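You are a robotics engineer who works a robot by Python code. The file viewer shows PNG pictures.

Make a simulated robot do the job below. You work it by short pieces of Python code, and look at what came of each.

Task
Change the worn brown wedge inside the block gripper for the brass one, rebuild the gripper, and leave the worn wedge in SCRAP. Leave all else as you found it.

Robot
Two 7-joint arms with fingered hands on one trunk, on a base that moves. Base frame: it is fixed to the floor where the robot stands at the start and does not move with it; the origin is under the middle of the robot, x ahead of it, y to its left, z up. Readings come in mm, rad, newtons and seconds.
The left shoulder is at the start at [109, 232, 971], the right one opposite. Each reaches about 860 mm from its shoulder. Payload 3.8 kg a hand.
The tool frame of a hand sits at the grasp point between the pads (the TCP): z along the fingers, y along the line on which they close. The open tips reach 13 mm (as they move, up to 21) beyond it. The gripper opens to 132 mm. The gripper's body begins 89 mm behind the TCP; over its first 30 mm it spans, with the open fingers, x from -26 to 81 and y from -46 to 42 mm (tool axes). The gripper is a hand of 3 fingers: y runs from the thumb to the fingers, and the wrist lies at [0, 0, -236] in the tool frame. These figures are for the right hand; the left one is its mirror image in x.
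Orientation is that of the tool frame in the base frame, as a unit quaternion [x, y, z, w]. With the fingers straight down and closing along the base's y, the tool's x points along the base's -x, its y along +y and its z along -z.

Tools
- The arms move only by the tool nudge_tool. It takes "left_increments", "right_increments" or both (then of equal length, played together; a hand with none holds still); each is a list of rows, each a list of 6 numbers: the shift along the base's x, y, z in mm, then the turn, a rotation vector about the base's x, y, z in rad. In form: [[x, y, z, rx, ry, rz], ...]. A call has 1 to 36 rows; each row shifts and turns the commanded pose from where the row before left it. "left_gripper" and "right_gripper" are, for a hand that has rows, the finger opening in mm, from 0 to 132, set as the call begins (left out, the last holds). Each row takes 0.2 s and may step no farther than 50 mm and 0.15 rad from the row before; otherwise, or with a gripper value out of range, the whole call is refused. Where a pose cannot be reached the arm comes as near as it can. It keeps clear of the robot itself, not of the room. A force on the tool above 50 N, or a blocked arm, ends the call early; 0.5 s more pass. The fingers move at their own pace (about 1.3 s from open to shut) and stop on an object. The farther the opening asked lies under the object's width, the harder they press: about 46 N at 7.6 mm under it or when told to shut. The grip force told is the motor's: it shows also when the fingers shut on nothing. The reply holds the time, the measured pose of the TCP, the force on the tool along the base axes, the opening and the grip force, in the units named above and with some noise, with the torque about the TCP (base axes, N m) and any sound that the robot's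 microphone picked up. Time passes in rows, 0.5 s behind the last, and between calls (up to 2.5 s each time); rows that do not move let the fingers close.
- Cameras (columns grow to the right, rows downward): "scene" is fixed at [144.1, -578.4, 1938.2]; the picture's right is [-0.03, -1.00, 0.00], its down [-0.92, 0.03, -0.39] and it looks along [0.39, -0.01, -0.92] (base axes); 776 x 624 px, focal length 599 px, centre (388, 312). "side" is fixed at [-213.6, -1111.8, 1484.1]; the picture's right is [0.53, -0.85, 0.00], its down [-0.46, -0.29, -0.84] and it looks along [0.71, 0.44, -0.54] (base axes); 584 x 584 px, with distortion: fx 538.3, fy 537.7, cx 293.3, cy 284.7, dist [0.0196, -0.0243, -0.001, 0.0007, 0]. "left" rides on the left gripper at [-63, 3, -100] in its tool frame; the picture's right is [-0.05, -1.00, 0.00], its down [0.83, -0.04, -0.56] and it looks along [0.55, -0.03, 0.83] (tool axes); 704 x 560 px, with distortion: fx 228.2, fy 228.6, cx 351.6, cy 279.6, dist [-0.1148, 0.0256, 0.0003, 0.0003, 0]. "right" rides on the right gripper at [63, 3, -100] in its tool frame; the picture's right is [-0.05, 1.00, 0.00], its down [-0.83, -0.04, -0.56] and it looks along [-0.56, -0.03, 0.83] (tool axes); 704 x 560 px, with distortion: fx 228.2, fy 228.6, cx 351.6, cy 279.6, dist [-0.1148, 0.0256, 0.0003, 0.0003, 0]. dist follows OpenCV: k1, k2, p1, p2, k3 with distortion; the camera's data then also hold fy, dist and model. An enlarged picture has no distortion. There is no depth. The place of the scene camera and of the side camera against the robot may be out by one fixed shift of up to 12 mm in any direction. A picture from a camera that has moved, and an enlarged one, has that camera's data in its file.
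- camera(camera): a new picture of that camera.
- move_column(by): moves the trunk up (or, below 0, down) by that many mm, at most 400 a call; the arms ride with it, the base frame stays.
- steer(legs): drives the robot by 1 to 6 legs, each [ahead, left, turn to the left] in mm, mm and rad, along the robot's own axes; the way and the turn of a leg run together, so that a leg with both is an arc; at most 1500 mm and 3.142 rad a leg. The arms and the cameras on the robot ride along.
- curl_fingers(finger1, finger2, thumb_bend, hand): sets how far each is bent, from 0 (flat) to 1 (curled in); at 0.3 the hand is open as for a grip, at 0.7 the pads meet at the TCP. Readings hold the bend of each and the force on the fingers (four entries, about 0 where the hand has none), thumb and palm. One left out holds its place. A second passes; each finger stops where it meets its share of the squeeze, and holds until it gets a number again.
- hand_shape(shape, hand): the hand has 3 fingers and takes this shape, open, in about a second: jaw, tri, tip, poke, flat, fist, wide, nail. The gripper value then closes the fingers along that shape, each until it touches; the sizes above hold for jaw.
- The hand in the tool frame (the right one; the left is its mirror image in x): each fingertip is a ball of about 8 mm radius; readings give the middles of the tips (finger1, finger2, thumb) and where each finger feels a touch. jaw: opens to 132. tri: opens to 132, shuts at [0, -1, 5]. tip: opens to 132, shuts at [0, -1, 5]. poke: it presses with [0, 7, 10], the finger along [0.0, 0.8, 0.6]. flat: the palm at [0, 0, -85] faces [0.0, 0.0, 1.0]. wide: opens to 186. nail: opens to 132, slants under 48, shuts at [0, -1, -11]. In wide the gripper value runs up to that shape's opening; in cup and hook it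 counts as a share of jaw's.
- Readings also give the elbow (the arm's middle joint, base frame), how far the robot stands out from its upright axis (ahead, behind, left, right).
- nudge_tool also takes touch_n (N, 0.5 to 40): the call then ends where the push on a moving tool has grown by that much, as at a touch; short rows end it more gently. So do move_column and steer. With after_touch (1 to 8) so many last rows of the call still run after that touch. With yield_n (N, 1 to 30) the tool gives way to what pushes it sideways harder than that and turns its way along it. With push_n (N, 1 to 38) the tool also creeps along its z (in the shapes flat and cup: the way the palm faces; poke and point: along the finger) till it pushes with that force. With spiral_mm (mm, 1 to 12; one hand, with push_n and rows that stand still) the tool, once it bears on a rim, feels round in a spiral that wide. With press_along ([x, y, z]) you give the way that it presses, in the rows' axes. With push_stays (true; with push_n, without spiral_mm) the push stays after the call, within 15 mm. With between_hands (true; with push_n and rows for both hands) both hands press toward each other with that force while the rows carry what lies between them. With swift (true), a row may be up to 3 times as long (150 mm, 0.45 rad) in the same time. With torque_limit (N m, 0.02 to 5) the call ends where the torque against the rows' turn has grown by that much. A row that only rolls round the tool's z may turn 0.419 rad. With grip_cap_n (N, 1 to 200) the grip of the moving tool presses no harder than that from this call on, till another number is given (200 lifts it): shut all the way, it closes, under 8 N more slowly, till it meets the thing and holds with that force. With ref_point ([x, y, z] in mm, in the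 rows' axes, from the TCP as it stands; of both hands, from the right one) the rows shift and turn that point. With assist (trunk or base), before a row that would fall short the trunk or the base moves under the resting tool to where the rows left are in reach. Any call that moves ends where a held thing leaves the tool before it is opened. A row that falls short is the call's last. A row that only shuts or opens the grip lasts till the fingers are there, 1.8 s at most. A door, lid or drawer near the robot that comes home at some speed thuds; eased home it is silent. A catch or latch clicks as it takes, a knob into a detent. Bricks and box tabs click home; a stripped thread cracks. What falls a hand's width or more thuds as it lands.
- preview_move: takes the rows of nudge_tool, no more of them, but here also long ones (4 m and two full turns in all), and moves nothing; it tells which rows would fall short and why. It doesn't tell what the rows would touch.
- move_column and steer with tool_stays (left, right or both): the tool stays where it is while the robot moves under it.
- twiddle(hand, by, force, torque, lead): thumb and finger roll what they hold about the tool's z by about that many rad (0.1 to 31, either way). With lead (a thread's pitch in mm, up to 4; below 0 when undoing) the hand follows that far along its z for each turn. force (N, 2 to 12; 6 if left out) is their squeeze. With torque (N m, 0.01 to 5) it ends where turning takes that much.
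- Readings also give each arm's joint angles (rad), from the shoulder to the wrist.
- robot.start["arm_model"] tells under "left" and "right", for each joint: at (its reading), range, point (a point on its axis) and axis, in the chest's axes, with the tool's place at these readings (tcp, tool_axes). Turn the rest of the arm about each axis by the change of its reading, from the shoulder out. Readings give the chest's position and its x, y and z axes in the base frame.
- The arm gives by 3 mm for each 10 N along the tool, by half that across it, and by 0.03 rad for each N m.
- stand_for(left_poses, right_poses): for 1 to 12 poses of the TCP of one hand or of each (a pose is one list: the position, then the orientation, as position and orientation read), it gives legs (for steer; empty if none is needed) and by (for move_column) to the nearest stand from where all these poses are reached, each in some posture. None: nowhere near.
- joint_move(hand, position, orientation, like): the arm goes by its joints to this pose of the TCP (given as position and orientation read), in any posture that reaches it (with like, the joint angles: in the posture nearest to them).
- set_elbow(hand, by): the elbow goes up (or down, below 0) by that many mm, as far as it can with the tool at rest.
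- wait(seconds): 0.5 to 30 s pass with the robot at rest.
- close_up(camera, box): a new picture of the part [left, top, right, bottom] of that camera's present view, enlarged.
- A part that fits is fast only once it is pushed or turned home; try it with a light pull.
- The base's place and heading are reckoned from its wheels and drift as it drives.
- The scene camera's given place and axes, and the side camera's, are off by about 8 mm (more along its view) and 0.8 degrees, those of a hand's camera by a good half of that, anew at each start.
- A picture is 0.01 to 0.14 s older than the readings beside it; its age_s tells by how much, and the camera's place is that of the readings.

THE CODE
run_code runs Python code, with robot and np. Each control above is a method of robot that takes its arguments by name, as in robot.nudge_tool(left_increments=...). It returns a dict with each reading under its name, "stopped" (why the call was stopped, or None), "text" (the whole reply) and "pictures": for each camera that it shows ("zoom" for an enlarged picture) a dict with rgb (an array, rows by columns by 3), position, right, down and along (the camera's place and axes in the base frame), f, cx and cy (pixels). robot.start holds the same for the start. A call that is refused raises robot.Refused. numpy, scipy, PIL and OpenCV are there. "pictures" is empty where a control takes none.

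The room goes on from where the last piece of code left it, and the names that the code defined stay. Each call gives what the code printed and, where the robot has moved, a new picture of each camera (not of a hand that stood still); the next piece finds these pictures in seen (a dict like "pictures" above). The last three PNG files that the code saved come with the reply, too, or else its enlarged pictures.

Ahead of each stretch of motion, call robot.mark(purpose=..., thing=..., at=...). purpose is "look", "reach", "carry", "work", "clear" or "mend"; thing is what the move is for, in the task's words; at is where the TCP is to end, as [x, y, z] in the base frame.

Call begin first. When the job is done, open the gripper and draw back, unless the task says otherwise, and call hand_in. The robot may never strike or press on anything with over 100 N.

Request:
begin()

```text
The code runs in /workdir/runs/start0.
time_s: 0.0
left_position: [472.3, -67.9, 987.6]
left_orientation: [-0.002, 1.0, 0.0, 0.001]
left_wrist_force: [-0.1, 0.7, 1.1]
left_wrist_torque: [0.0, 0.02, 0.0]
left_gripper_width: 131.8
left_gripper_force: 0.1
left_shape: jaw
left_bend: [0.3, 0.3, 0.3]
left_finger forces: [0.0, 0.1, 0.0, 0.0, 0.1, 0.0]
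left_fingertips: [[-11.6, 73.6, 4.7], [12.1, 74.2, 4.8], [-0.5, -75.5, 4.2]]
left_joint angles: [2.552, 0.529, -1.08, 1.274, -1.267, 1.967, -0.148]
left_elbow: [400.8, 196.2, 1103.3]
right_position: [300.1, -321.5, 1111.3]
right_orientation: [0.001, 1.0, 0.0, 0.0]
right_wrist_force: [-0.4, 0.3, -0.1]
right_wrist_torque: [0.02, -0.01, -0.02]
right_gripper_width: 131.9
right_gripper_force: 0.0
right_shape: jaw
right_bend: [0.3, 0.3, 0.3]
right_finger forces: [0.0, 0.0, 0.1, 0.0, 0.0, 0.1]
right_fingertips: [[11.8, 74.1, 5.2], [-11.8, 74.2, 5.7], [-0.1, -75.1, 4.4]]
right_joint angles: [1.093, 2.56, 0.168, 1.691, -0.504, 2.002, 2.093]
right_elbow: [66.4, -438.1, 1199.8]
trunk travel left (down, up): [-255.0, 227.0]
robot x, y, heading: [1.7, 2.0, 0.001]
stands out: [559.0, 297.0, 295.0, 517.0]
chest position: [61.9, -0.6, 959.8]
chest axes: [[0.8185, 0.0, -0.5745], [0.0, 1.0, 0.0], [0.5745, 0.0, 0.8185]]
at 0 s; pictures: scene, right, left, side
```

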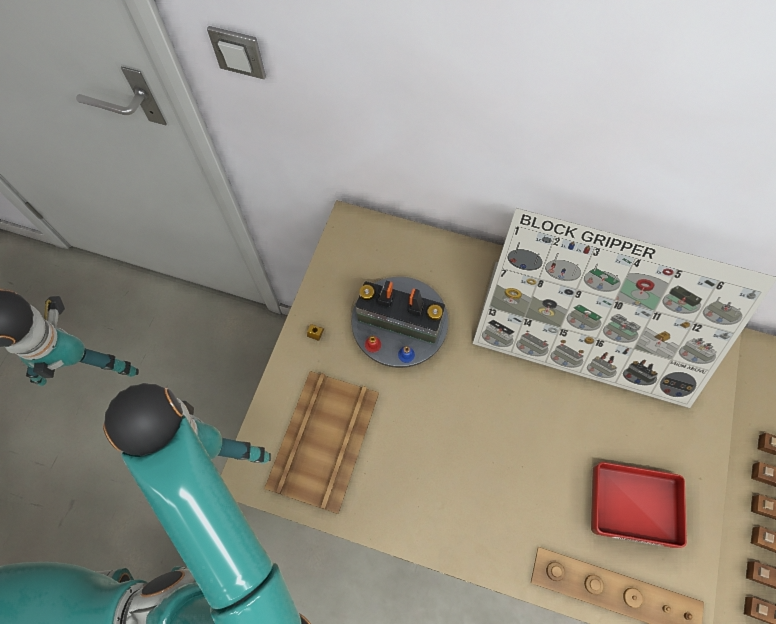

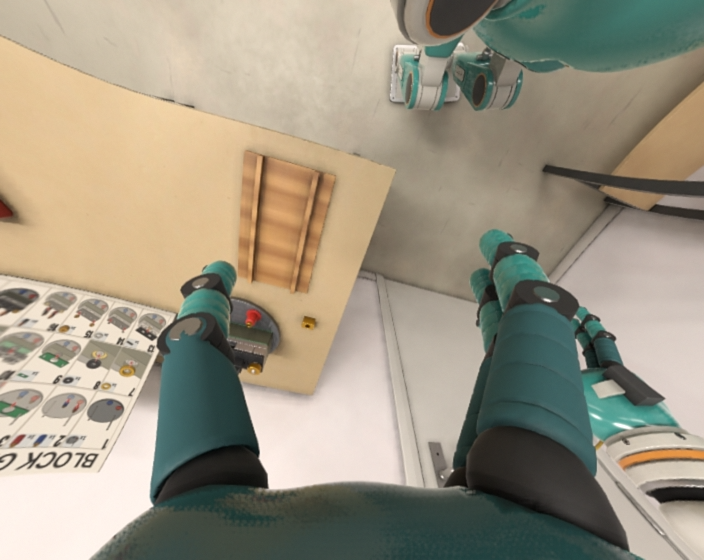

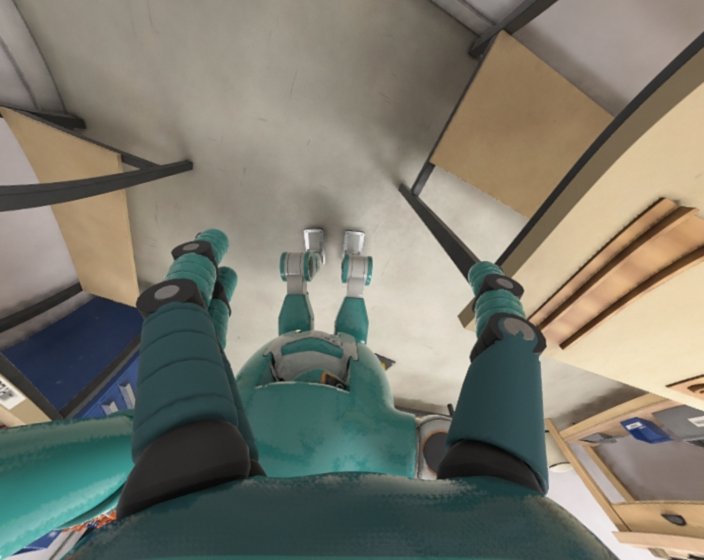

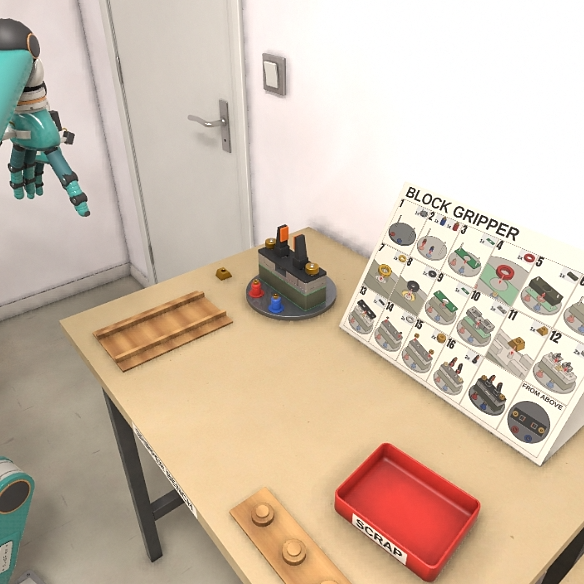

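```python
import numpy as np
from PIL import Image
def save(p,name): Image.fromarray(np.asarray(p['rgb']).astype('uint8')).save(name)
def cu(cam,box,name):
    r=robot.close_up(camera=cam,box=box); p=r['pictures']['zoom']; save(p,name); return p
p1=cu('scene',[470,200,776,420],'a.png')
p2=cu('side',[335,175,584,470],'b.png')
p3=cu('scene',[295,260,465,390],'c.png')
print(p1['rgb'].shape,{k:v for k,v in p1.items() if k!='rgb'})
print(robot.start.keys())
print({k:v for k,v in robot.start['pictures']['scene'].items() if k!='rgb'})
print({k:v for k,v in robot.start['pictures']['side'].items() if k!='rgb'})
print(robot.start['arm_model'])
```

```text
(624, 776, 3) {'position': array([ 144.1, -578.4, 1938.2]), 'right': array([-0.0341, -0.9994,  0.    ]), 'down': array([-0.9213,  0.0315, -0.3876]), 'along': array([ 0.3873, -0.0132, -0.9218]), 'f': 1519.5, 'cx': -207.9, 'cy': 317.1, 'age_s': 0.099}
dict_keys(['stopped', 'text', 'time_s', 'left_position', 'left_orientation', 'left_wrist_force', 'left_wrist_torque', 'left_gripper_width', 'left_gripper_force', 'left_shape', 'left_bend', 'left_finger forces', 'left_fingertips', 'left_joint angles', 'left_elbow', 'right_position', 'right_orientation', 'right_wrist_force', 'right_wrist_torque', 'right_gripper_width', 'right_gripper_force', 'right_shape', 'right_bend', 'right_finger forces', 'right_fingertips', 'right_joint angles', 'right_elbow', 'trunk travel left (down, up)', 'robot x, y, heading', 'stands out', 'chest position', 'chest axes', 'pictures', 'arm_model'])
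{'position': array([ 144.1, -578.4, 1938.2]), 'right': array([-0.0341, -0.9994,  0.    ]), 'down': array([-0.9213,  0.0315, -0.3876]), 'along': array([ 0.3873, -0.0132, -0.9218]), 'f': 599.2, 'cx': 388.0, 'cy': 312.0, 'age_s': 0.099}
{'position': array([ -213.6, -1111.8,  1484.1]), 'right': array([ 0.5262, -0.8503,  0.    ]), 'down': array([-0.4624, -0.2861, -0.8393]), 'along': array([ 0.7136,  0.4417, -0.5437]), 'f': 538.3, 'cx': 293.3, 'cy': 284.7, 'fy': 537.7, 'dist': array([ 0.0196, -0.0243, -0.001 ,  0.0007,  0.    ]), 'model': 'radial', 'age_s': 0.112}
{'left': {'at': [2.55132, 0.52883, -1.08036, 1.27374, -1.26781, 1.96629, -0.14853], 'range': [[-1.15192, 2.96706], [-0.40143, 2.56563], [-2.56563, 2.56563], [0.03491, 2.51327], [-2.86234, 2.86234], [-2.00713, 2.00713], [-3.00197, 3.00197]], 'point': [[20.0, 173.9, 0.0], [31.4, 231.9, 35.7], [83.8, 229.7, 116.9], [197.8, 196.6, 311.1], [205.2, 117.3, 371.1], [183.2, -67.3, 450.9], [214.8, -67.4, 405.9]], 'axis': [[0.0, -0.9553, -0.2955], [-0.8308, -0.1645, 0.5317], [-0.5421, 0.0224, -0.84], [0.7924, -0.3193, -0.5198], [0.109, 0.9125, -0.3944], [0.8093, 0.149, 0.5682], [-0.5746, 0.0002, 0.8184]], 'slides': [False, False, False, False, False, False, False], 'tcp': [319.0, -67.4, 257.5], 'tool_axes': [[-0.8184, -0.0009, -0.5746], [-0.0007, 1.0, -0.0007], [0.5746, -0.0002, -0.8184]]}, 'right': {'at': [1.09327, 2.56005, 0.1679, 1.69175, -0.50405, 2.00137, 2.09282], 'range': [[-1.15192, 2.96706], [-0.40143, 2.56563], [-2.56563, 2.56563], [0.03491, 2.51327], [-2.86234, 2.86234], [-2.00713, 2.00713], [-3.00197, 3.00197]], 'point': [[20.0, -173.9, 0.0], [38.1, -239.7, 10.5], [-16.5, -302.6, 59.6], [-134.0, -438.3, 199.6], [-110.8, -412.9, 293.2], [-29.0, -321.1, 453.9], [2.6, -321.1, 408.9]], 'axis': [[0.0, -0.9553, 0.2955], [-0.4595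, -0.2625, -0.8485], [-0.5648, -0.651, 0.5072], [-0.7526, 0.6584, 0.007], [0.4042, 0.4536, 0.7943], [-0.408, 0.8666, -0.2873], [0.5752, -0.0004, -0.818]], 'slides': [False, False, False, False, False, False, False], 'tcp': [106.9, -321.2, 260.6], 'tool_axes': [[-0.818, -0.0004, -0.5752], [-0.0001, 1.0, -0.0006], [0.5752, -0.0004, -0.818]]}}
at 0 s; pictures: a.png, b.png, c.png
```

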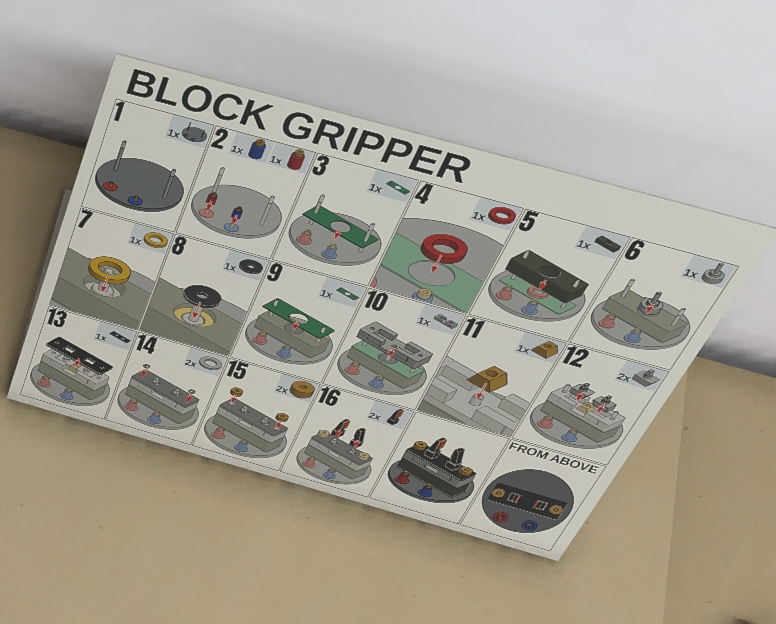

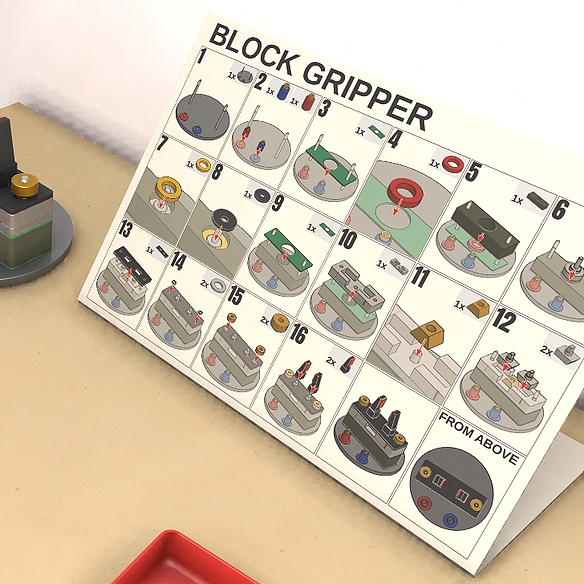

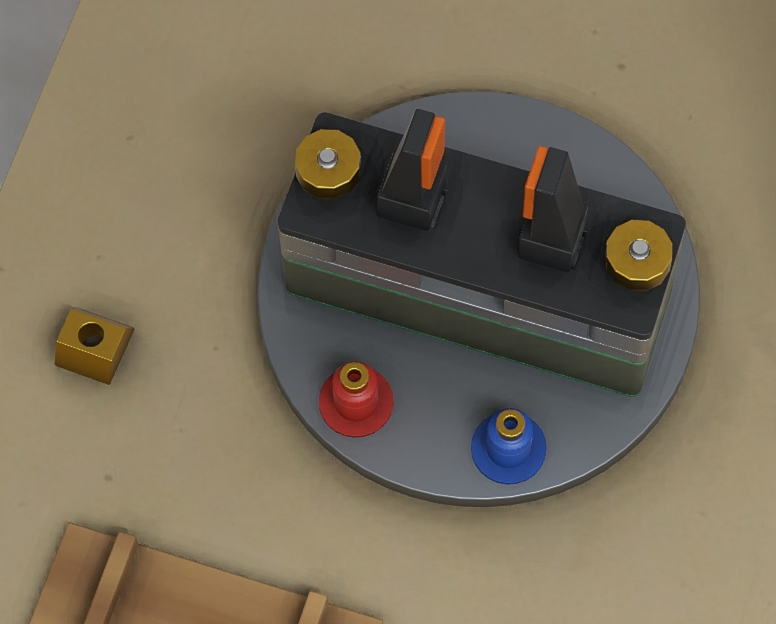

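```python
p1=cu('scene',[595,305,725,409],'a.png')
p2=cu('scene',[475,305,605,409],'b.png')
p3=cu('scene',[630,305,730,385],'c.png')
```

```text
at 0 s; pictures: a.png, b.png, c.png
```

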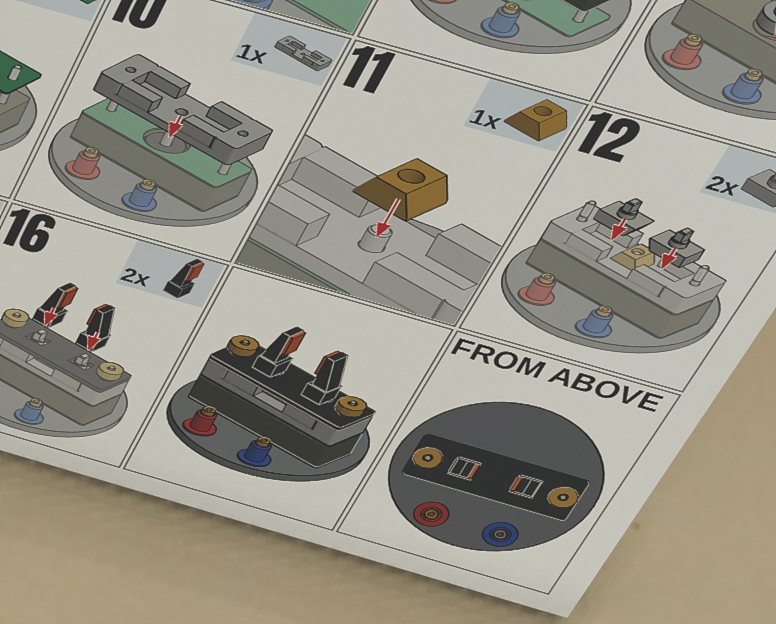

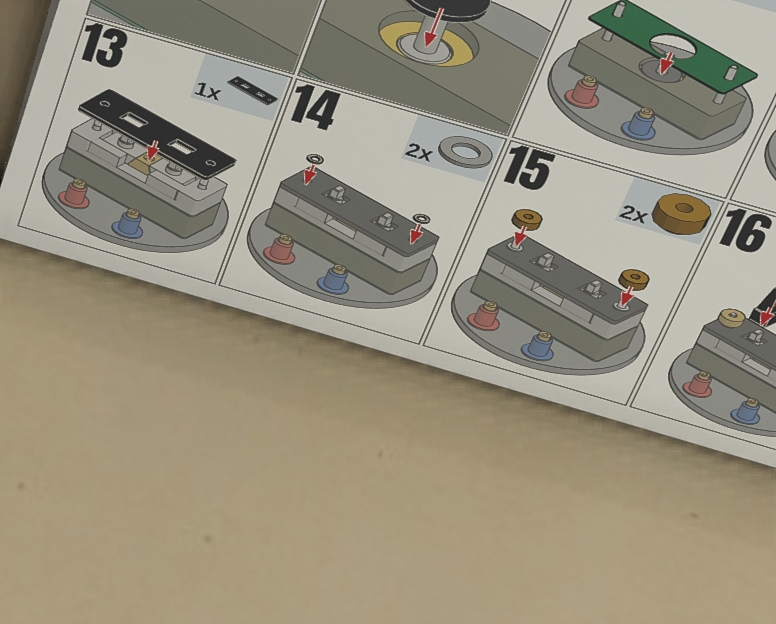

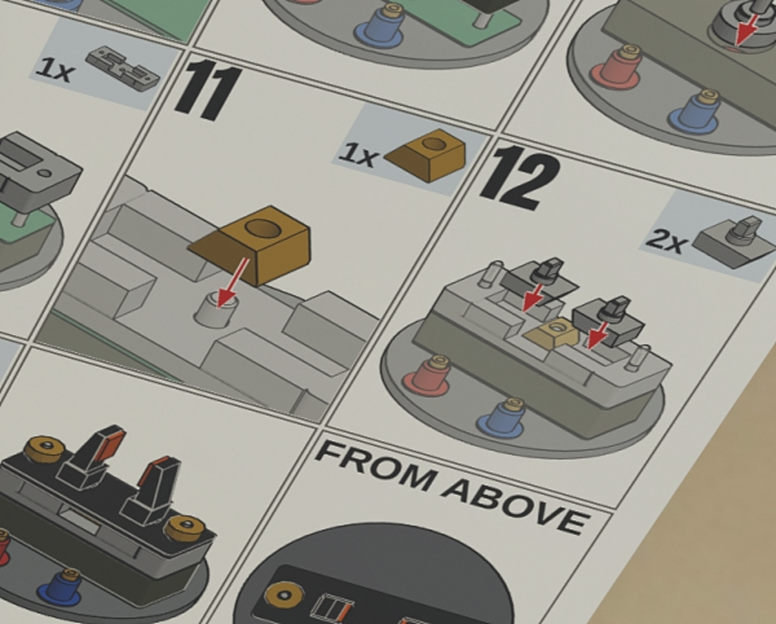

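```python
p1=cu('side',[480,310,584,414],'a.png')
p2=cu('side',[345,285,475,415],'b.png')
p3=cu('side',[240,218,345,323],'c.png')
```

```text
at 0 s; pictures: a.png, b.png, c.png
```

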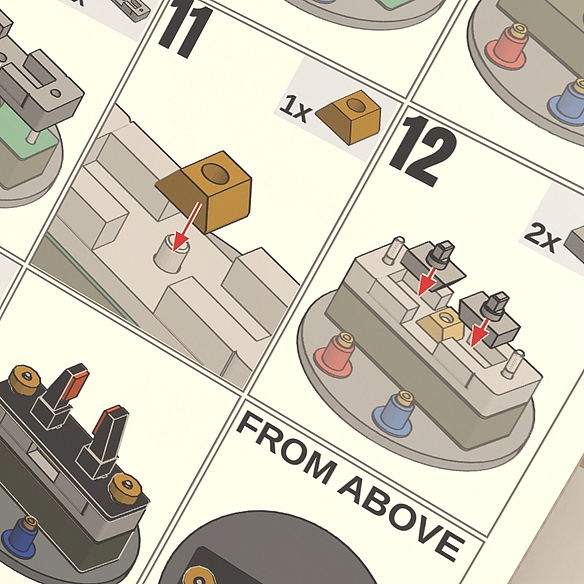

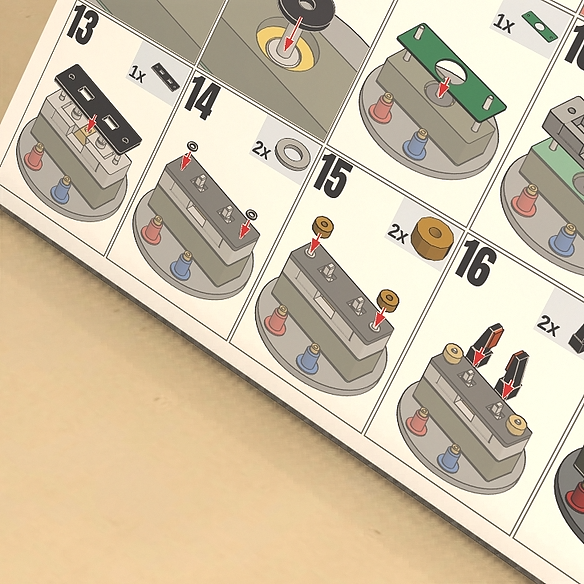

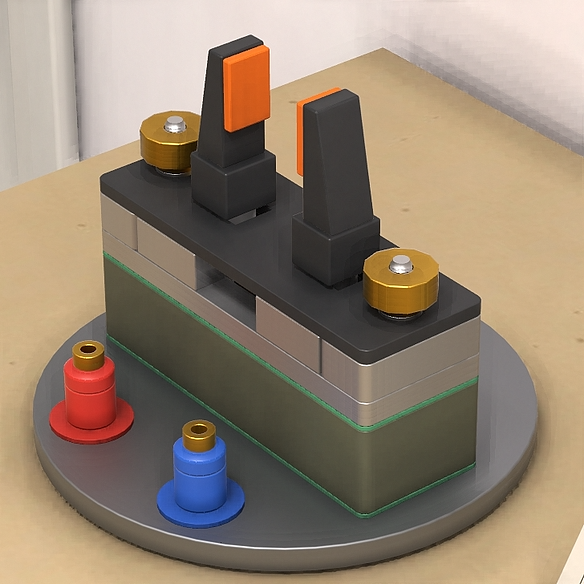

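```python
p1=cu('scene',[520,420,776,624],'a.png')
p2=cu('scene',[230,360,420,520],'b.png')
p3=cu('side',[50,230,260,440],'c.png')
```

```text
at 0 s; pictures: a.png, b.png, c.png
```

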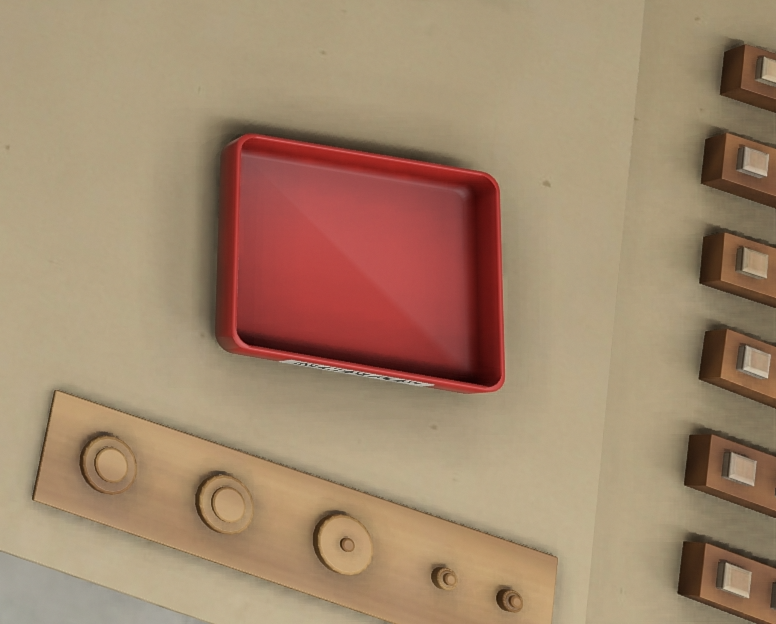

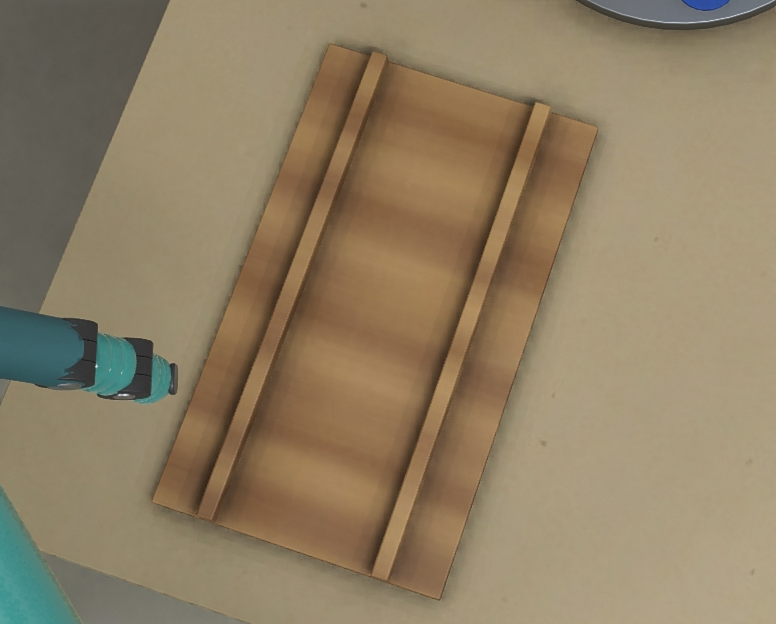

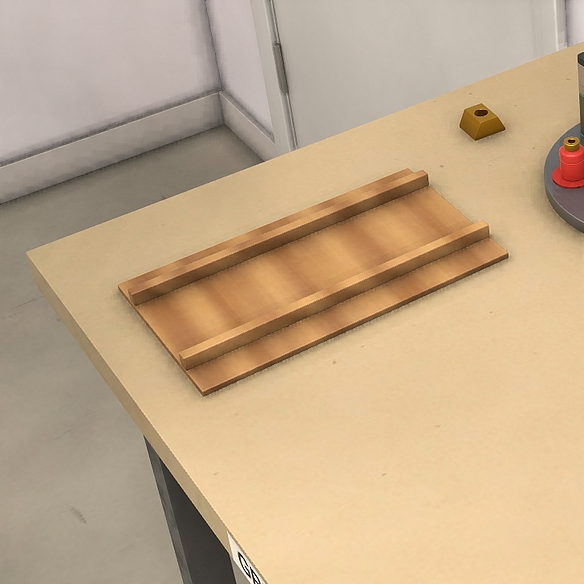

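```python
p1=cu('side',[200,245,260,305],'a.png')
p2=cu('side',[200,430,490,584],'b.png')
p3=cu('scene',[345,265,455,353],'c.png')
```

```text
at 0 s; pictures: a.png, b.png, c.png
```

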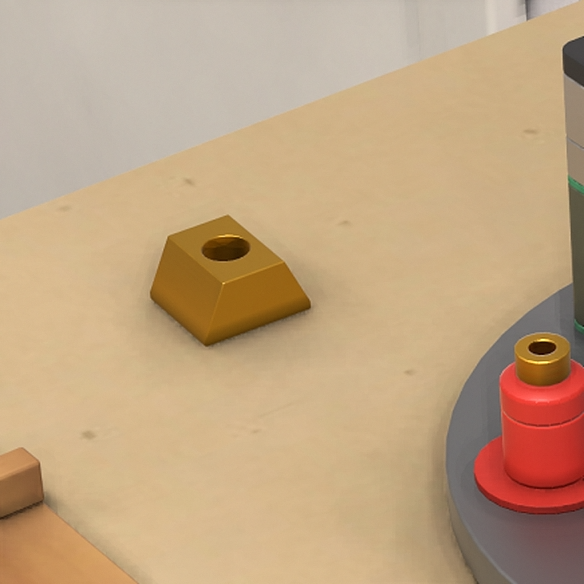

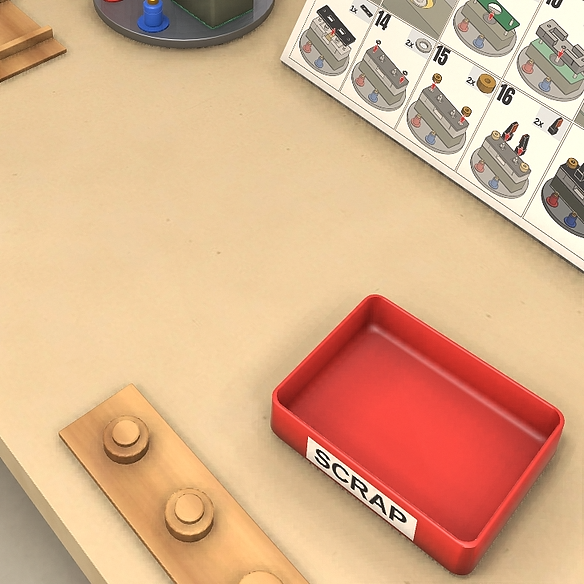

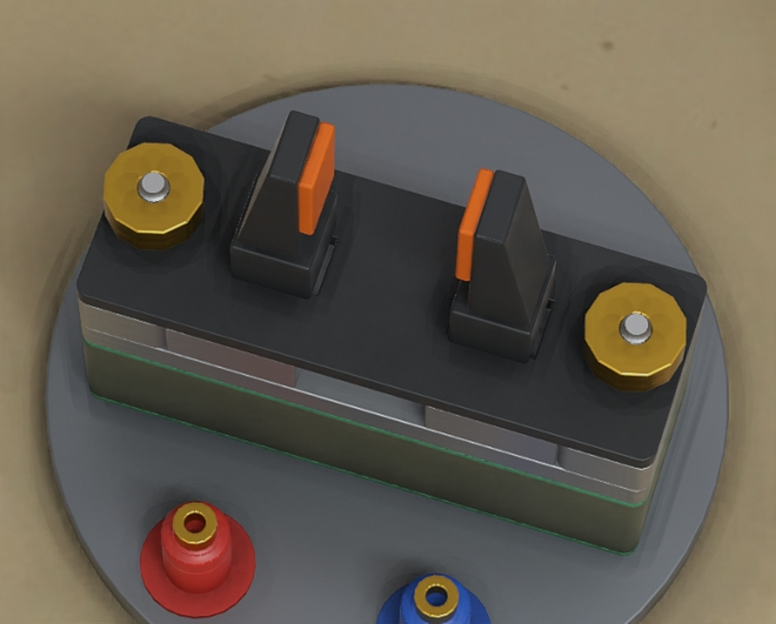

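```python
import cv2
from scipy.spatial.transform import Rotation as Rot
from scipy.optimize import least_squares
np.set_printoptions(precision=1,suppress=True,linewidth=150)
def ray(p,uv):
    u,v=uv
    if 'dist' in p and p.get('dist') is not None:
        K=np.array([[p['f'],0,p['cx']],[0,p.get('fy',p['f']),p['cy']],[0,0,1.]])
        x,y=cv2.undistortPointsIter(np.array([[[u,v]]],float),K,np.array(p['dist'],float),None,None,(3,100,1e-9))[0,0]
    else:
        x=(u-p['cx'])/p['f']; y=(v-p['cy'])/p['f']
    d=np.array(p['right'])*x+np.array(p['down'])*y+np.array(p['along'])
    return np.array(p['position'],float),d/np.linalg.norm(d)
def proj(p,X):
    X=np.atleast_2d(np.array(X,float))-np.array(p['position'])
    c=np.stack([X@np.array(p['right']),X@np.array(p['down']),X@np.array(p['along'])],1)
    x=c[:,0]/c[:,2]; y=c[:,1]/c[:,2]
    if 'dist' in p and p.get('dist') is not None:
        k1,k2,p1,p2,k3=p['dist']; r2=x*x+y*y; s=1+k1*r2+k2*r2*r2+k3*r2**3
        x,y=x*s+2*p1*x*y+p2*(r2+2*x*x), y*s+p1*(r2+2*y*y)+2*p2*x*y
    return np.stack([p['f']*x+p['cx'],p.get('fy',p['f'])*y+p['cy']],1).squeeze()
def tri(*obs):
    A=np.zeros((3,3));b=np.zeros(3);R=[]
    for p,uv in obs:
        o,d=ray(p,uv);M=np.eye(3)-np.outer(d,d);A+=M;b+=M@o;R.append((o,M))
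    X=np.linalg.solve(A,b)
    return X,[round(float(np.linalg.norm(M@(X-o))),1) for o,M in R]
def onz(p,uv,z):
    o,d=ray(p,uv); return o+d*(z-o[2])/d[2]
S1=cu('scene',[295,260,465,390],'a.png')
D1=cu('side',[240,218,345,323],'b.png')
D2=cu('side',[200,245,260,305],'c.png')
pairs={'studL':((327.5,156.5),(175,121)),'studR':((640,247),(401.5,261)),'red':((354,375.5),(88,349)),'blue':((510.5,423),(199,429)),
'cov_FL':((279,226),(100,178)),'cov_FR':((648,335),(366,353)),'cov_BR':((686,217),(481,299)),
'fL_top':((424,111),(250,36)),'fR_top':((560,150),(352,90))}
for k,(a,b) in pairs.items(): print(k,*tri((S1,a),(D1,b)))
print('wedge hole',*tri((S1,(91,334)),(D2,(226,248))))
S0=robot.start['pictures']['scene'];D0=robot.start['pictures']['side']
print('table corner',*tri((S0,(337,200)),(D0,(308,226))))
print('rack',*tri((S0,(338,513)),(D0,(123,372))),*tri((S0,(376,392)),(D0,(233,322))))
print('peg',*tri((S0,(556,571)),(D0,(262,510))),*tri((S0,(595,584)),(D0,(294,547))))
```

```text
studL [ 598.8 -555.7  957.5] [0.2, 0.2]
studR [ 556.6 -676.9  956.3] [0.5, 0.5]
red [ 528.4 -563.   897.6] [0.1, 0.1]
blue [ 506.3 -625.6  897.3] [0.4, 0.4]
cov_FL [ 578.4 -535.2  937. ] [0.1, 0.1]
cov_FR [ 528.  -679.8  935.2] [0.7, 0.7]
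cov_BR [ 576.8 -697.9  937.2] [0.4, 0.4]
fL_top [ 594.  -593.1 1004.8] [0.6, 0.6]
fR_top [ 577.  -644.5 1004.4] [0.4, 0.4]
wedge hole [ 560.5 -452.8  870.1] [0.3, 0.3]
table corner [ 855.4 -494.6  863.5] [0.4, 0.4]
rack [ 227.  -494.3  851.2] [1.1, 1.1] [ 441.  -566.8  850.2] [1.0, 1.0]
peg [ 124.4 -854.5  865.1] [0.7, 0.7] [ 103.1 -915.4  865.6] [1.0, 1.0]
at 0 s; pictures: a.png, b.png, c.png
```

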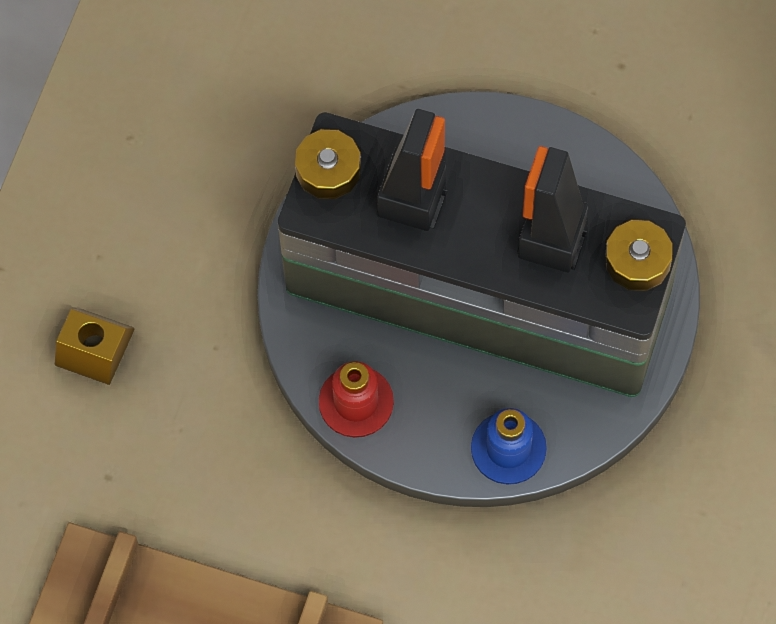

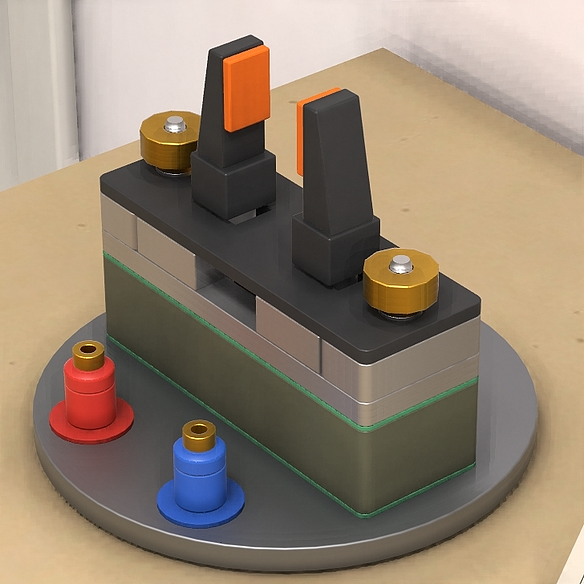

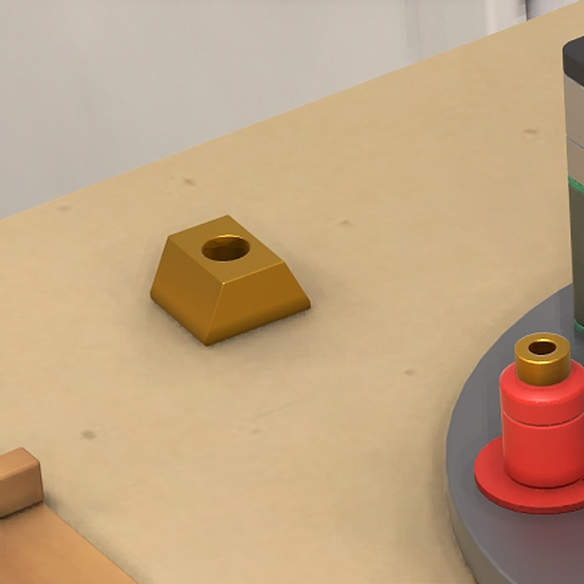

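```python
th=np.radians(-19.2)
U=np.array([np.cos(th),np.sin(th),0]);V=np.array([-np.sin(th),np.cos(th),0]);Z=np.array([0,0,1.])
def uv(X): return np.array([X@U,X@V,X[2]])
def B(u,v,z): return U*u+V*v+Z*z
def qdown(yaw):  # yaw = heading of the tool's y (thumb->fingers)
    y=np.array([np.cos(yaw),np.sin(yaw),0]);z=-Z;x=np.cross(y,z)
    return Rot.from_matrix(np.stack([x,y,z],1)).as_quat()
print('front-left corner',uv(onz(D0,(60,320),845)))
print('front edge',uv(onz(S0,(250,505),845)),uv(onz(S0,(600,622),842)))
for n,px in dict(rackFL=(267,490),rackFR=(338,513),rackBR=(376,392),rackBL=(311,371)).items(): print(n,uv(onz(S0,px,850)))
for n,px in dict(p1=(556,571),p2=(595,584),p3=(634,597),p4=(667,608),p5=(688,615)).items(): print(n,uv(onz(S0,px,862)))
for n,a,b in [('trayBL',(597,461),(386,443)),('trayFL',(593,531),(335,493)),('trayFR',(686,546),(437,569)),('trayBR',(684,477),(480,504)),('postBL',(473,342),(339,326)),('postTL',(516,208),(405,181)),('postBR',(690,407),(539,466))]:
    X,r=tri((S0,a),(D0,b));print(n,uv(X),r)
print('thumb R',*tri((S0,(264,457)),(D0,(83,210))), 'should be',np.array([300.1,-321.5-75.1,1111.3-4.4]))
def P(u,v,z,yaw): return list(B(u,v,z))+list(qdown(yaw))
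for yaw in (th,th+np.pi):
    poses=[P(748,-327,940,yaw),P(748,-455,940,yaw),P(748,-391,1060,yaw),P(520,-330,865,yaw),P(678,-243,860,yaw+(np.pi/2 if yaw==th else -np.pi/2)),P(545,-850,900,yaw),P(600,-550,860,yaw)]
    print(robot.stand_for(right_poses=poses)['text'])
    print(robot.stand_for(right_poses=poses+[P(400,-990,865,yaw)])['text'])
```

```text
front-left corner [ 345.5 -163.3  845. ]
front edge [ 345.4 -241.   845. ] [ 345.3 -854.7  842. ]
rackFL [ 377.4 -261.   850. ]
rackFR [ 378.1 -392.3  850. ]
rackBR [ 602.  -389.8  850. ]
rackBL [ 604.4 -260.   850. ]
p1 [ 398.1 -766.5  862. ]
p2 [ 397.7 -831.2  862. ]
p3 [ 397.4 -895.   862. ]
p4 [ 397.1 -948.1  862. ]
p5 [ 396.9 -981.6  862. ]
trayBL [ 593.  -797.9  877.4] [1.6, 1.6]
trayFL [ 479.1 -811.7  877.1] [3.7, 3.7]
trayFR [ 499.5 -959.6  882.5] [2.6, 2.6]
trayBR [ 608.  -942.1  884.8] [1.1, 1.1]
postBL [ 748.5 -538.1  858.5] [0.1, 0.1]
postTL [ 891.2 -539.3 1115.5] [0.6, 0.6]
postBR [ 744.9 -950.1  856.9] [0.9, 0.9]
thumb R [ 280.7 -414.2 1116.5] [2.5, 2.5] should be [ 300.1 -396.6 1106.9]
legs: [[0.0, -300.0, 0.0], [0.0, 0.0, 0.262]]
by: 100.0
legs: [[0.0, -375.0, 0.0], [0.0, 0.0, 0.262]]
by: 100.0
legs: [[0.0, -300.0, 0.0], [0.0, 0.0, 0.262]]
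by: 100.0
legs: [[0.0, -375.0, 0.0], [0.0, 0.0, 0.262]]
by: 100.0
at 0 s; pictures: scene, side
```

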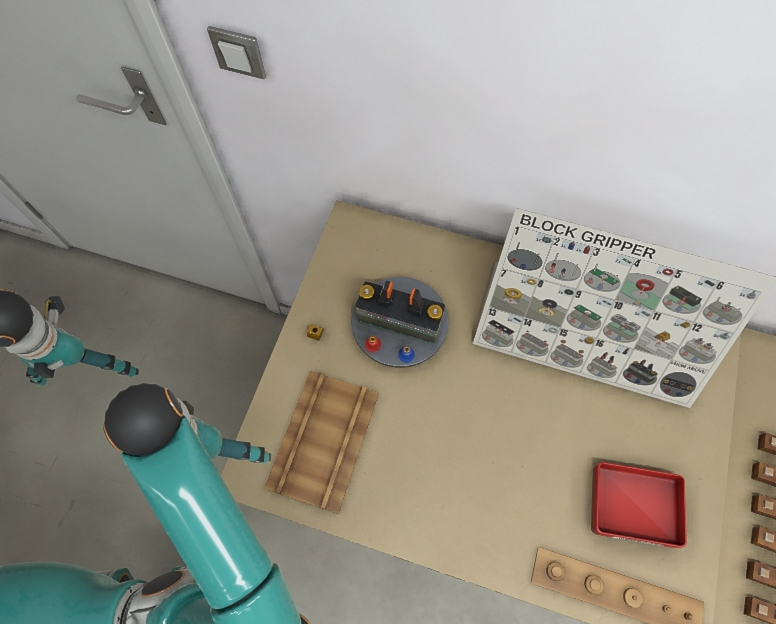

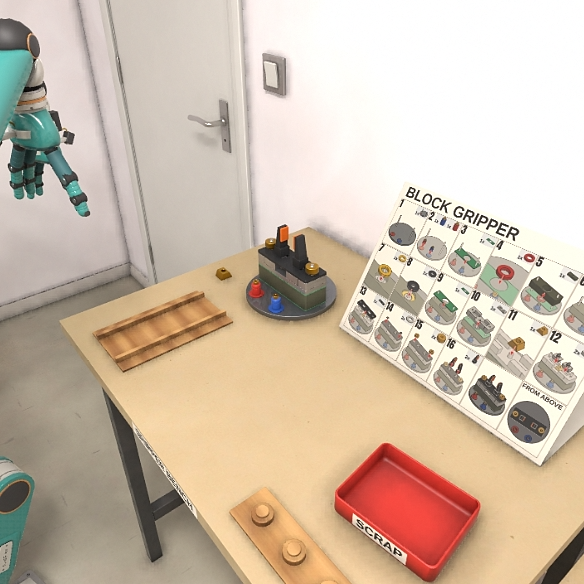

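```python
L0=robot.start['pictures']['left'];R0=robot.start['pictures']['right']
for n,a,b in [('knee R',(358,268),(426,88)),('knee L',(297,266),(492,85)),('toe R',(354,232),(392,75))]:
    print(n,*tri((L0,a),(R0,b)))
print(onz(L0,(354,231),20),onz(L0,(354,255),20),onz(L0,(402,186),0),uv(onz(L0,(402,186),0)))
print('side knee',uv(onz(D0,(150,560),0)))
p=cu('left',[220,200,440,440],'a.png');p=cu('right',[360,0,704,160],'b.png');p=cu('scene',[0,380,340,624],'c.png')
```

```text
knee R [ 125.8 -104.   404.3] [4.7, 4.7]
knee L [111.2 110.4 377.1] [1.6, 1.6]
toe R [ -34.1 -100.8 -313.7] [10.1, 10.1]
[112.1 -97.6  20. ] [ -21.  -105.4   20. ] [ 336.9 -305.1    0. ] [ 418.5 -177.3    0. ]
side knee [ 388.4 -199.5    0. ]
at 0 s; pictures: a.png, b.png, c.png
```

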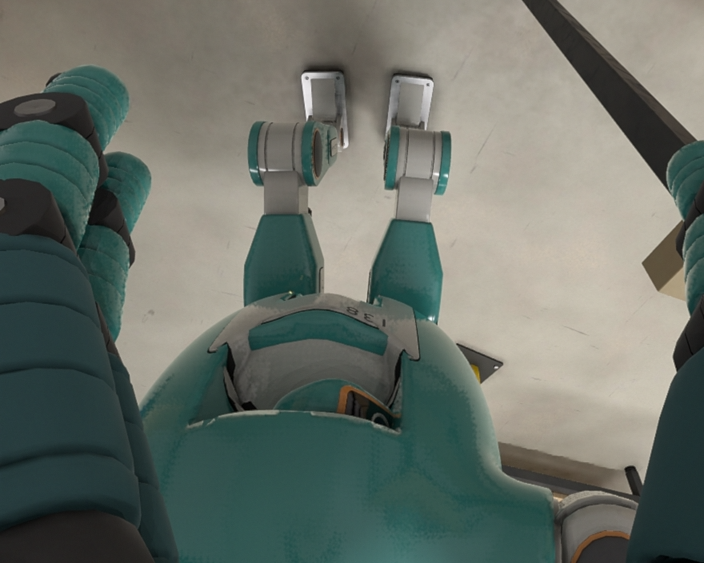

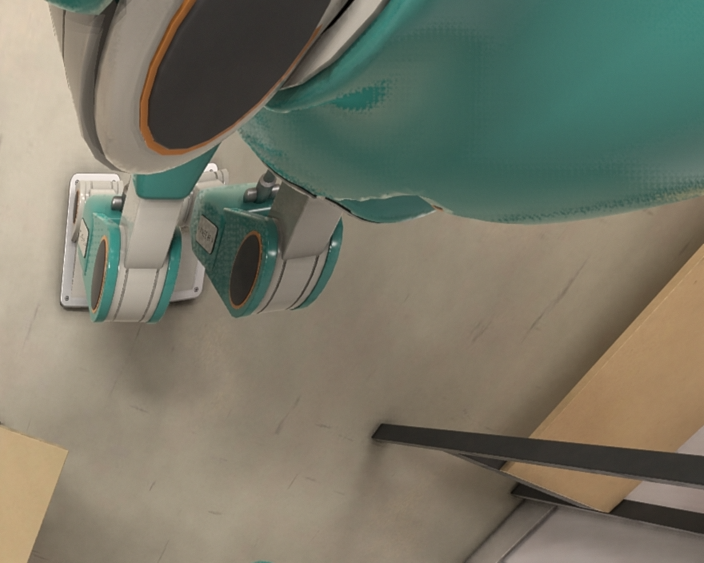

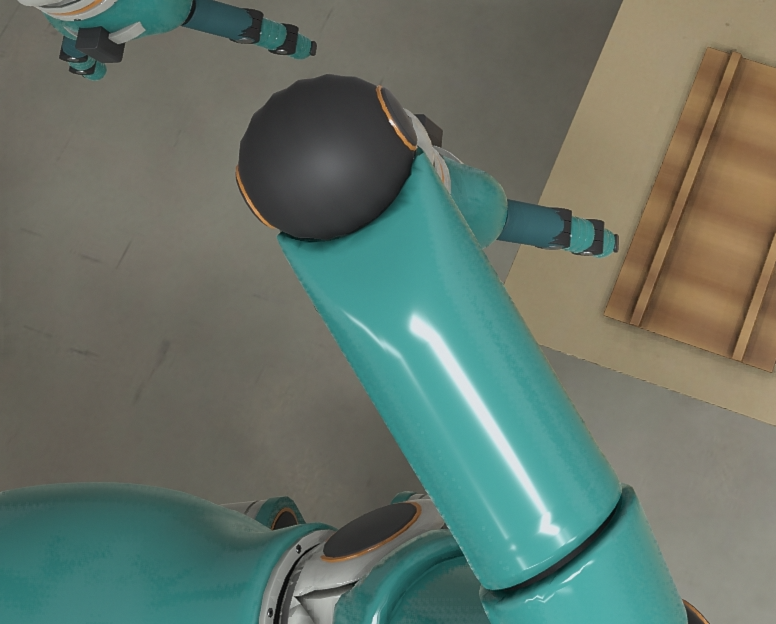

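```python
AM=robot.start['arm_model']
def fk(side,q,chest=None):
    m=AM[side];R=np.eye(3);t=np.zeros(3);pts=[]
    for i in range(7):
        p=np.array(m['point'][i]);a=np.array(m['axis'][i]);a=a/np.linalg.norm(a)
        pts.append(R@p+t)
        Ri=Rot.from_rotvec(a*(q[i]-m['at'][i])).as_matrix()
        t=R@(p-Ri@p)+t;R=R@Ri
    X=R@np.array(m['tcp'])+t;T=R@np.array(m['tool_axes']).T
    if chest is not None:
        c,C=chest;return C@X+c,C@T,[C@p+c for p in pts]
    return X,T,pts
ch0=(np.array(robot.start['chest position']),np.array(robot.start['chest axes']).T)
print(fk('right',robot.start['right_joint angles'],ch0)[:2])
def chest_at(u,v,hd,h):
    bow=0.612*(1-h/227)**0.7; x=62*(1-h/227)**0.7
    Rz=Rot.from_euler('z',hd).as_matrix()
    return B(u,v,0)+Rz@np.array([x,0,960+h]),Rz@Rot.from_euler('y',bow).as_matrix()
def ik(side,pose,chest,q0,w=0.5):
    lo,hi=np.array(AM[side]['range']).T;Rt=Rot.from_quat(pose[3:])
    def f(q):
        X,T,_=fk(side,q,chest)
        m=(2*q-lo-hi)/(hi-lo)
        return np.r_[X-pose[:3],200*(Rot.from_matrix(T)*Rt.inv()).as_rotvec(),w*m**3*3]
    s=least_squares(f,np.clip(q0,lo+.01,hi-.01),bounds=(lo,hi))
    return s.x,np.linalg.norm(s.fun[:6])
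def segdist(a,b,c,d):
    ts=np.linspace(0,1,30)[:,None];A=a+(b-a)*ts;ts=np.linspace(0,1,100)[:,None];C=c+(d-c)*ts
    return np.min(np.linalg.norm(A[:,None]-C[None],axis=2))
def ev(u,v,hd,h,yaw,q0):
    ch=chest_at(u,v,hd,h);print('stand',u,v,hd,h,'yaw',round(yaw,2))
    for n,p in dict(nutL=P(748,-327,940,yaw),nutR=P(748,-455,940,yaw),top=P(748,-391,1050,yaw),rack=P(550,-330,865,yaw),wedge=P(678,-243,860,yaw-np.pi/2),wedge2=P(678,-243,860,yaw+np.pi/2),scrap=P(545,-850,900,yaw),park=P(600,-550,860,yaw),peg=P(397,-980,865,yaw)).items():
        q,e=ik('right',np.array(p),ch,q0);_,_,pts=fk('right',q,ch)
        dd=min(segdist(pts[1],pts[3],D0['position'],np.array(p[:3])),segdist(pts[3],pts[5],D0['position'],np.array(p[:3])))
        print('  ',n,np.round(q,2).tolist(),round(e,1),'elbow',uv(pts[3]),'los',round(dd))
q0=np.array(robot.start['right_joint angles'])
ev(100,-320,0.1,100,th+np.pi,q0)
ev(100,-320,0.1,100,th,q0)
```

```text
(array([ 299.1, -321.9, 1111.8]), array([[-1.,  0.,  0.],
       [ 0.,  1., -0.],
       [-0., -0., -1.]]))
stand 100 -320 0.1 100 yaw 2.81
   nutL [-1.0, 2.57, 1.57, 1.29, -1.27, 1.54, 0.99] 13.8 elbow [ 548.3 -577.1 1161.3] los 41
   nutR [-0.56, 2.4, 0.86, 1.37, -0.98, 1.4, 0.72] 0.0 elbow [ 509.7 -632.1 1212.2] los 101
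   top [-0.61, 2.57, 1.2, 1.07, -1.03, 1.73, 0.77] 0.1 elbow [ 520.2 -574.9 1225.1] los 74
   rack [-0.62, 2.47, 1.07, 2.11, -1.2, 1.14, 1.56] 0.0 elbow [ 518.4 -604.9 1214.6] los 76
   wedge [-1.11, 2.57, 1.57, 1.65, -1.36, 1.25, 2.89] 41.9 elbow [ 553.3 -581.1 1139.6] los 27
   wedge2 [-1.11, 2.57, 1.57, 1.65, -1.36, 1.25, -0.25] 41.9 elbow [ 553.3 -581.2 1139.6] los 27
   scrap [1.07, 2.56, -1.53, 1.73, -0.76, 1.04, -0.32] 0.0 elbow [ 297.1 -746.3 1267.4] los 146
   park [1.03, 2.12, -0.8, 2.21, -1.24, 1.19, 0.94] 0.0 elbow [ 411.6 -758.4 1198.7] los 76
   peg [-0.22, 2.31, -1.72, 1.54, 0.84, 1.08, -1.84] 0.0 elbow [ 448.1 -711.9 1223.4] los 95
stand 100 -320 0.1 100 yaw -0.34
   nutL [-0.29, 2.57, 0.2, 1.52, -0.03, 0.83, 3.0] 126.0 elbow [ 491.2 -599.4 1257. ] los 98
   nutR [-0.2, 2.57, -0.03, 1.4, -0.14, 1.06, 3.0] 81.3 elbow [ 480.7 -608.4 1265.3] los 136
   top [-0.12, 2.57, 0.13, 1.24, -0.17, 1.28, 3.0] 119.4 elbow [ 469.2 -607.9 1277.4] los 90
   rack [0.01, 2.57, -0.07, 2.4, 0.19, 0.13, 3.0] 113.3 elbow [ 451.  -620.1 1288.7] los 83
   wedge [-1.11, 2.57, 1.57, 1.65, -1.36, 1.25, -0.25] 41.9 elbow [ 553.3 -581.2 1139.6] los 27
   wedge2 [-1.11, 2.57, 1.57, 1.65, -1.36, 1.25, 2.89] 41.9 elbow [ 553.3 -581.1 1139.6] los 27
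   scrap [0.87, 2.57, -1.48, 1.73, -0.59, 0.97, 2.71] 0.1 elbow [ 317.2 -726.3 1285. ] los 148
   park [0.23, 2.57, -0.61, 2.06, -0.24, 0.67, 3.0] 53.1 elbow [ 416.8 -649.7 1299.2] los 145
   peg [-0.27, 2.3, -1.7, 1.54, 0.87, 1.1, 1.29] 0.0 elbow [ 451.6 -711.1 1220.2] los 95
at 0 s; pictures: none, as the robot has not moved
```

```python
rng=np.random.default_rng(0)
ch=chest_at(100,-320,0.1,100)
for yaw in (th,th+np.pi):
    print('yaw',yaw);sol=[]
    for i in range(25):
        lo,hi=np.array(AM['right']['range']).T
        q,e=ik('right',np.array(P(748,-391,950,yaw)),ch,rng.uniform(lo,hi))
        if e<1 and not any(np.abs(q-s).max()<0.2 for s in sol):
            sol.append(q);_,_,pts=fk('right',q,ch);print(np.round(q,2).tolist(),uv(pts[3]),uv(pts[1]))
```

```text
yaw -0.33510321638291124
[2.35, 0.0, 1.89, 1.49, -1.81, -1.64, -0.56] [ 481.8 -257.9 1157.3] [ 276.2 -494.7 1076.8]
[-0.69, 2.52, 1.07, 1.28, -1.01, 1.45, -2.32] [ 526.9 -591.4 1206. ] [ 246.7 -518.2 1061.3]
[2.12, 1.4, -1.54, 1.5, -1.27, 1.6, -2.16] [ 559.7 -622.5 1167.8] [ 277.8 -495.2 1072.3]
[2.09, 1.4, -1.5, 1.5, 1.86, -1.62, 0.99] [ 560.6 -623.  1164.4] [ 277.9 -495.3 1071.8]
[2.36, 0.01, 1.9, 1.49, 1.33, 1.64, 2.58] [ 481.7 -258.  1158. ] [ 276.1 -494.7 1076.9]
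[-0.71, 2.51, 1.11, 1.28, 2.11, -1.47, 0.83] [ 528.3 -593.3 1202.3] [ 246.4 -518.2 1061.8]
yaw 2.806489437206882
[2.39, 0.02, 1.94, 1.49, 1.29, 1.61, -0.55] [ 479.8 -260.  1167.7] [ 275.9 -494.7 1077.5]
[-0.67, 2.52, 1.03, 1.29, -0.99, 1.44, 0.81] [ 525.7 -589.8 1209.2] [ 246.9 -518.2 1060.9]
[2.14, 1.4, -1.57, 1.5, -1.26, 1.59, 0.98] [ 558.9 -622.2 1170.7] [ 277.7 -495.1 1072.7]
[2.33, -0.0, 1.85, 1.49, -1.79, -1.67, 2.57] [ 483.3 -256.7 1149.4] [ 276.4 -494.7 1076.3]
[2.07, 1.4, -1.47, 1.5, 1.85, -1.63, -2.15] [ 561.3 -623.4 1161.6] [ 278.  -495.3 1071.5]
at 0 s; pictures: none, as the robot has not moved
```

```python
CAL0=dict(sR=cu('scene',[215,415,305,487],'a.png'),sL=cu('scene',[15,310,155,422],'b.png'),dL=cu('side',[0,130,100,230],'c.png'))
robot.mark(purpose='reach',thing='block gripper',at=[300,-321,1211])
r=robot.move_column(by=100);print(r['text'])
```

```text
time_s: 2.4
left_position: [470.9, -67.6, 1087.2]
left_orientation: [-0.002, 1.0, 0.0, 0.0]
left_wrist_force: [-0.3, 0.0, 0.7]
left_wrist_torque: [0.02, -0.01, 0.0]
left_gripper_width: 131.8
left_gripper_force: 0.0
left_shape: jaw
left_bend: [0.3, 0.3, 0.3]
left_finger forces: [0.0, 0.0, 0.1, 0.1, 0.0, 0.0]
left_fingertips: [[-11.6, 73.6, 4.7], [12.1, 74.2, 4.8], [-0.5, -75.5, 4.2]]
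left_joint angles: [2.435, 0.482, -1.042, 1.185, -1.312, 1.99, -0.218]
left_elbow: [386.6, 190.2, 1194.6]
right_position: [300.0, -321.0, 1210.8]
right_orientation: [0.001, 1.0, 0.0, 0.0]
right_wrist_force: [-0.6, 0.3, 1.0]
right_wrist_torque: [-0.02, -0.01, -0.02]
right_gripper_width: 131.9
right_gripper_force: 0.0
right_shape: jaw
right_bend: [0.3, 0.3, 0.3]
right_finger forces: [0.1, 0.0, 0.1, 0.0, 0.1, 0.1]
right_fingertips: [[11.8, 74.1, 5.2], [-11.8, 74.2, 5.7], [-0.1, -75.1, 4.4]]
right_joint angles: [0.885, 2.557, 0.213, 1.639, -0.51, 1.979, 2.051]
right_elbow: [58.5, -429.5, 1307.9]
trunk travel left (down, up): [-355.0, 127.0]
robot x, y, heading: [1.7, 2.0, 0.001]
stands out: [559.0, 280.0, 298.0, 508.0]
chest position: [45.8, 0.2, 1054.0]
chest axes: [[0.8778, 0.0, -0.479], [0.0, 1.0, 0.0], [0.479, 0.0, 0.8778]]
at 2 s; pictures: scene, right, left, side, a.png, b.png, c.png
```

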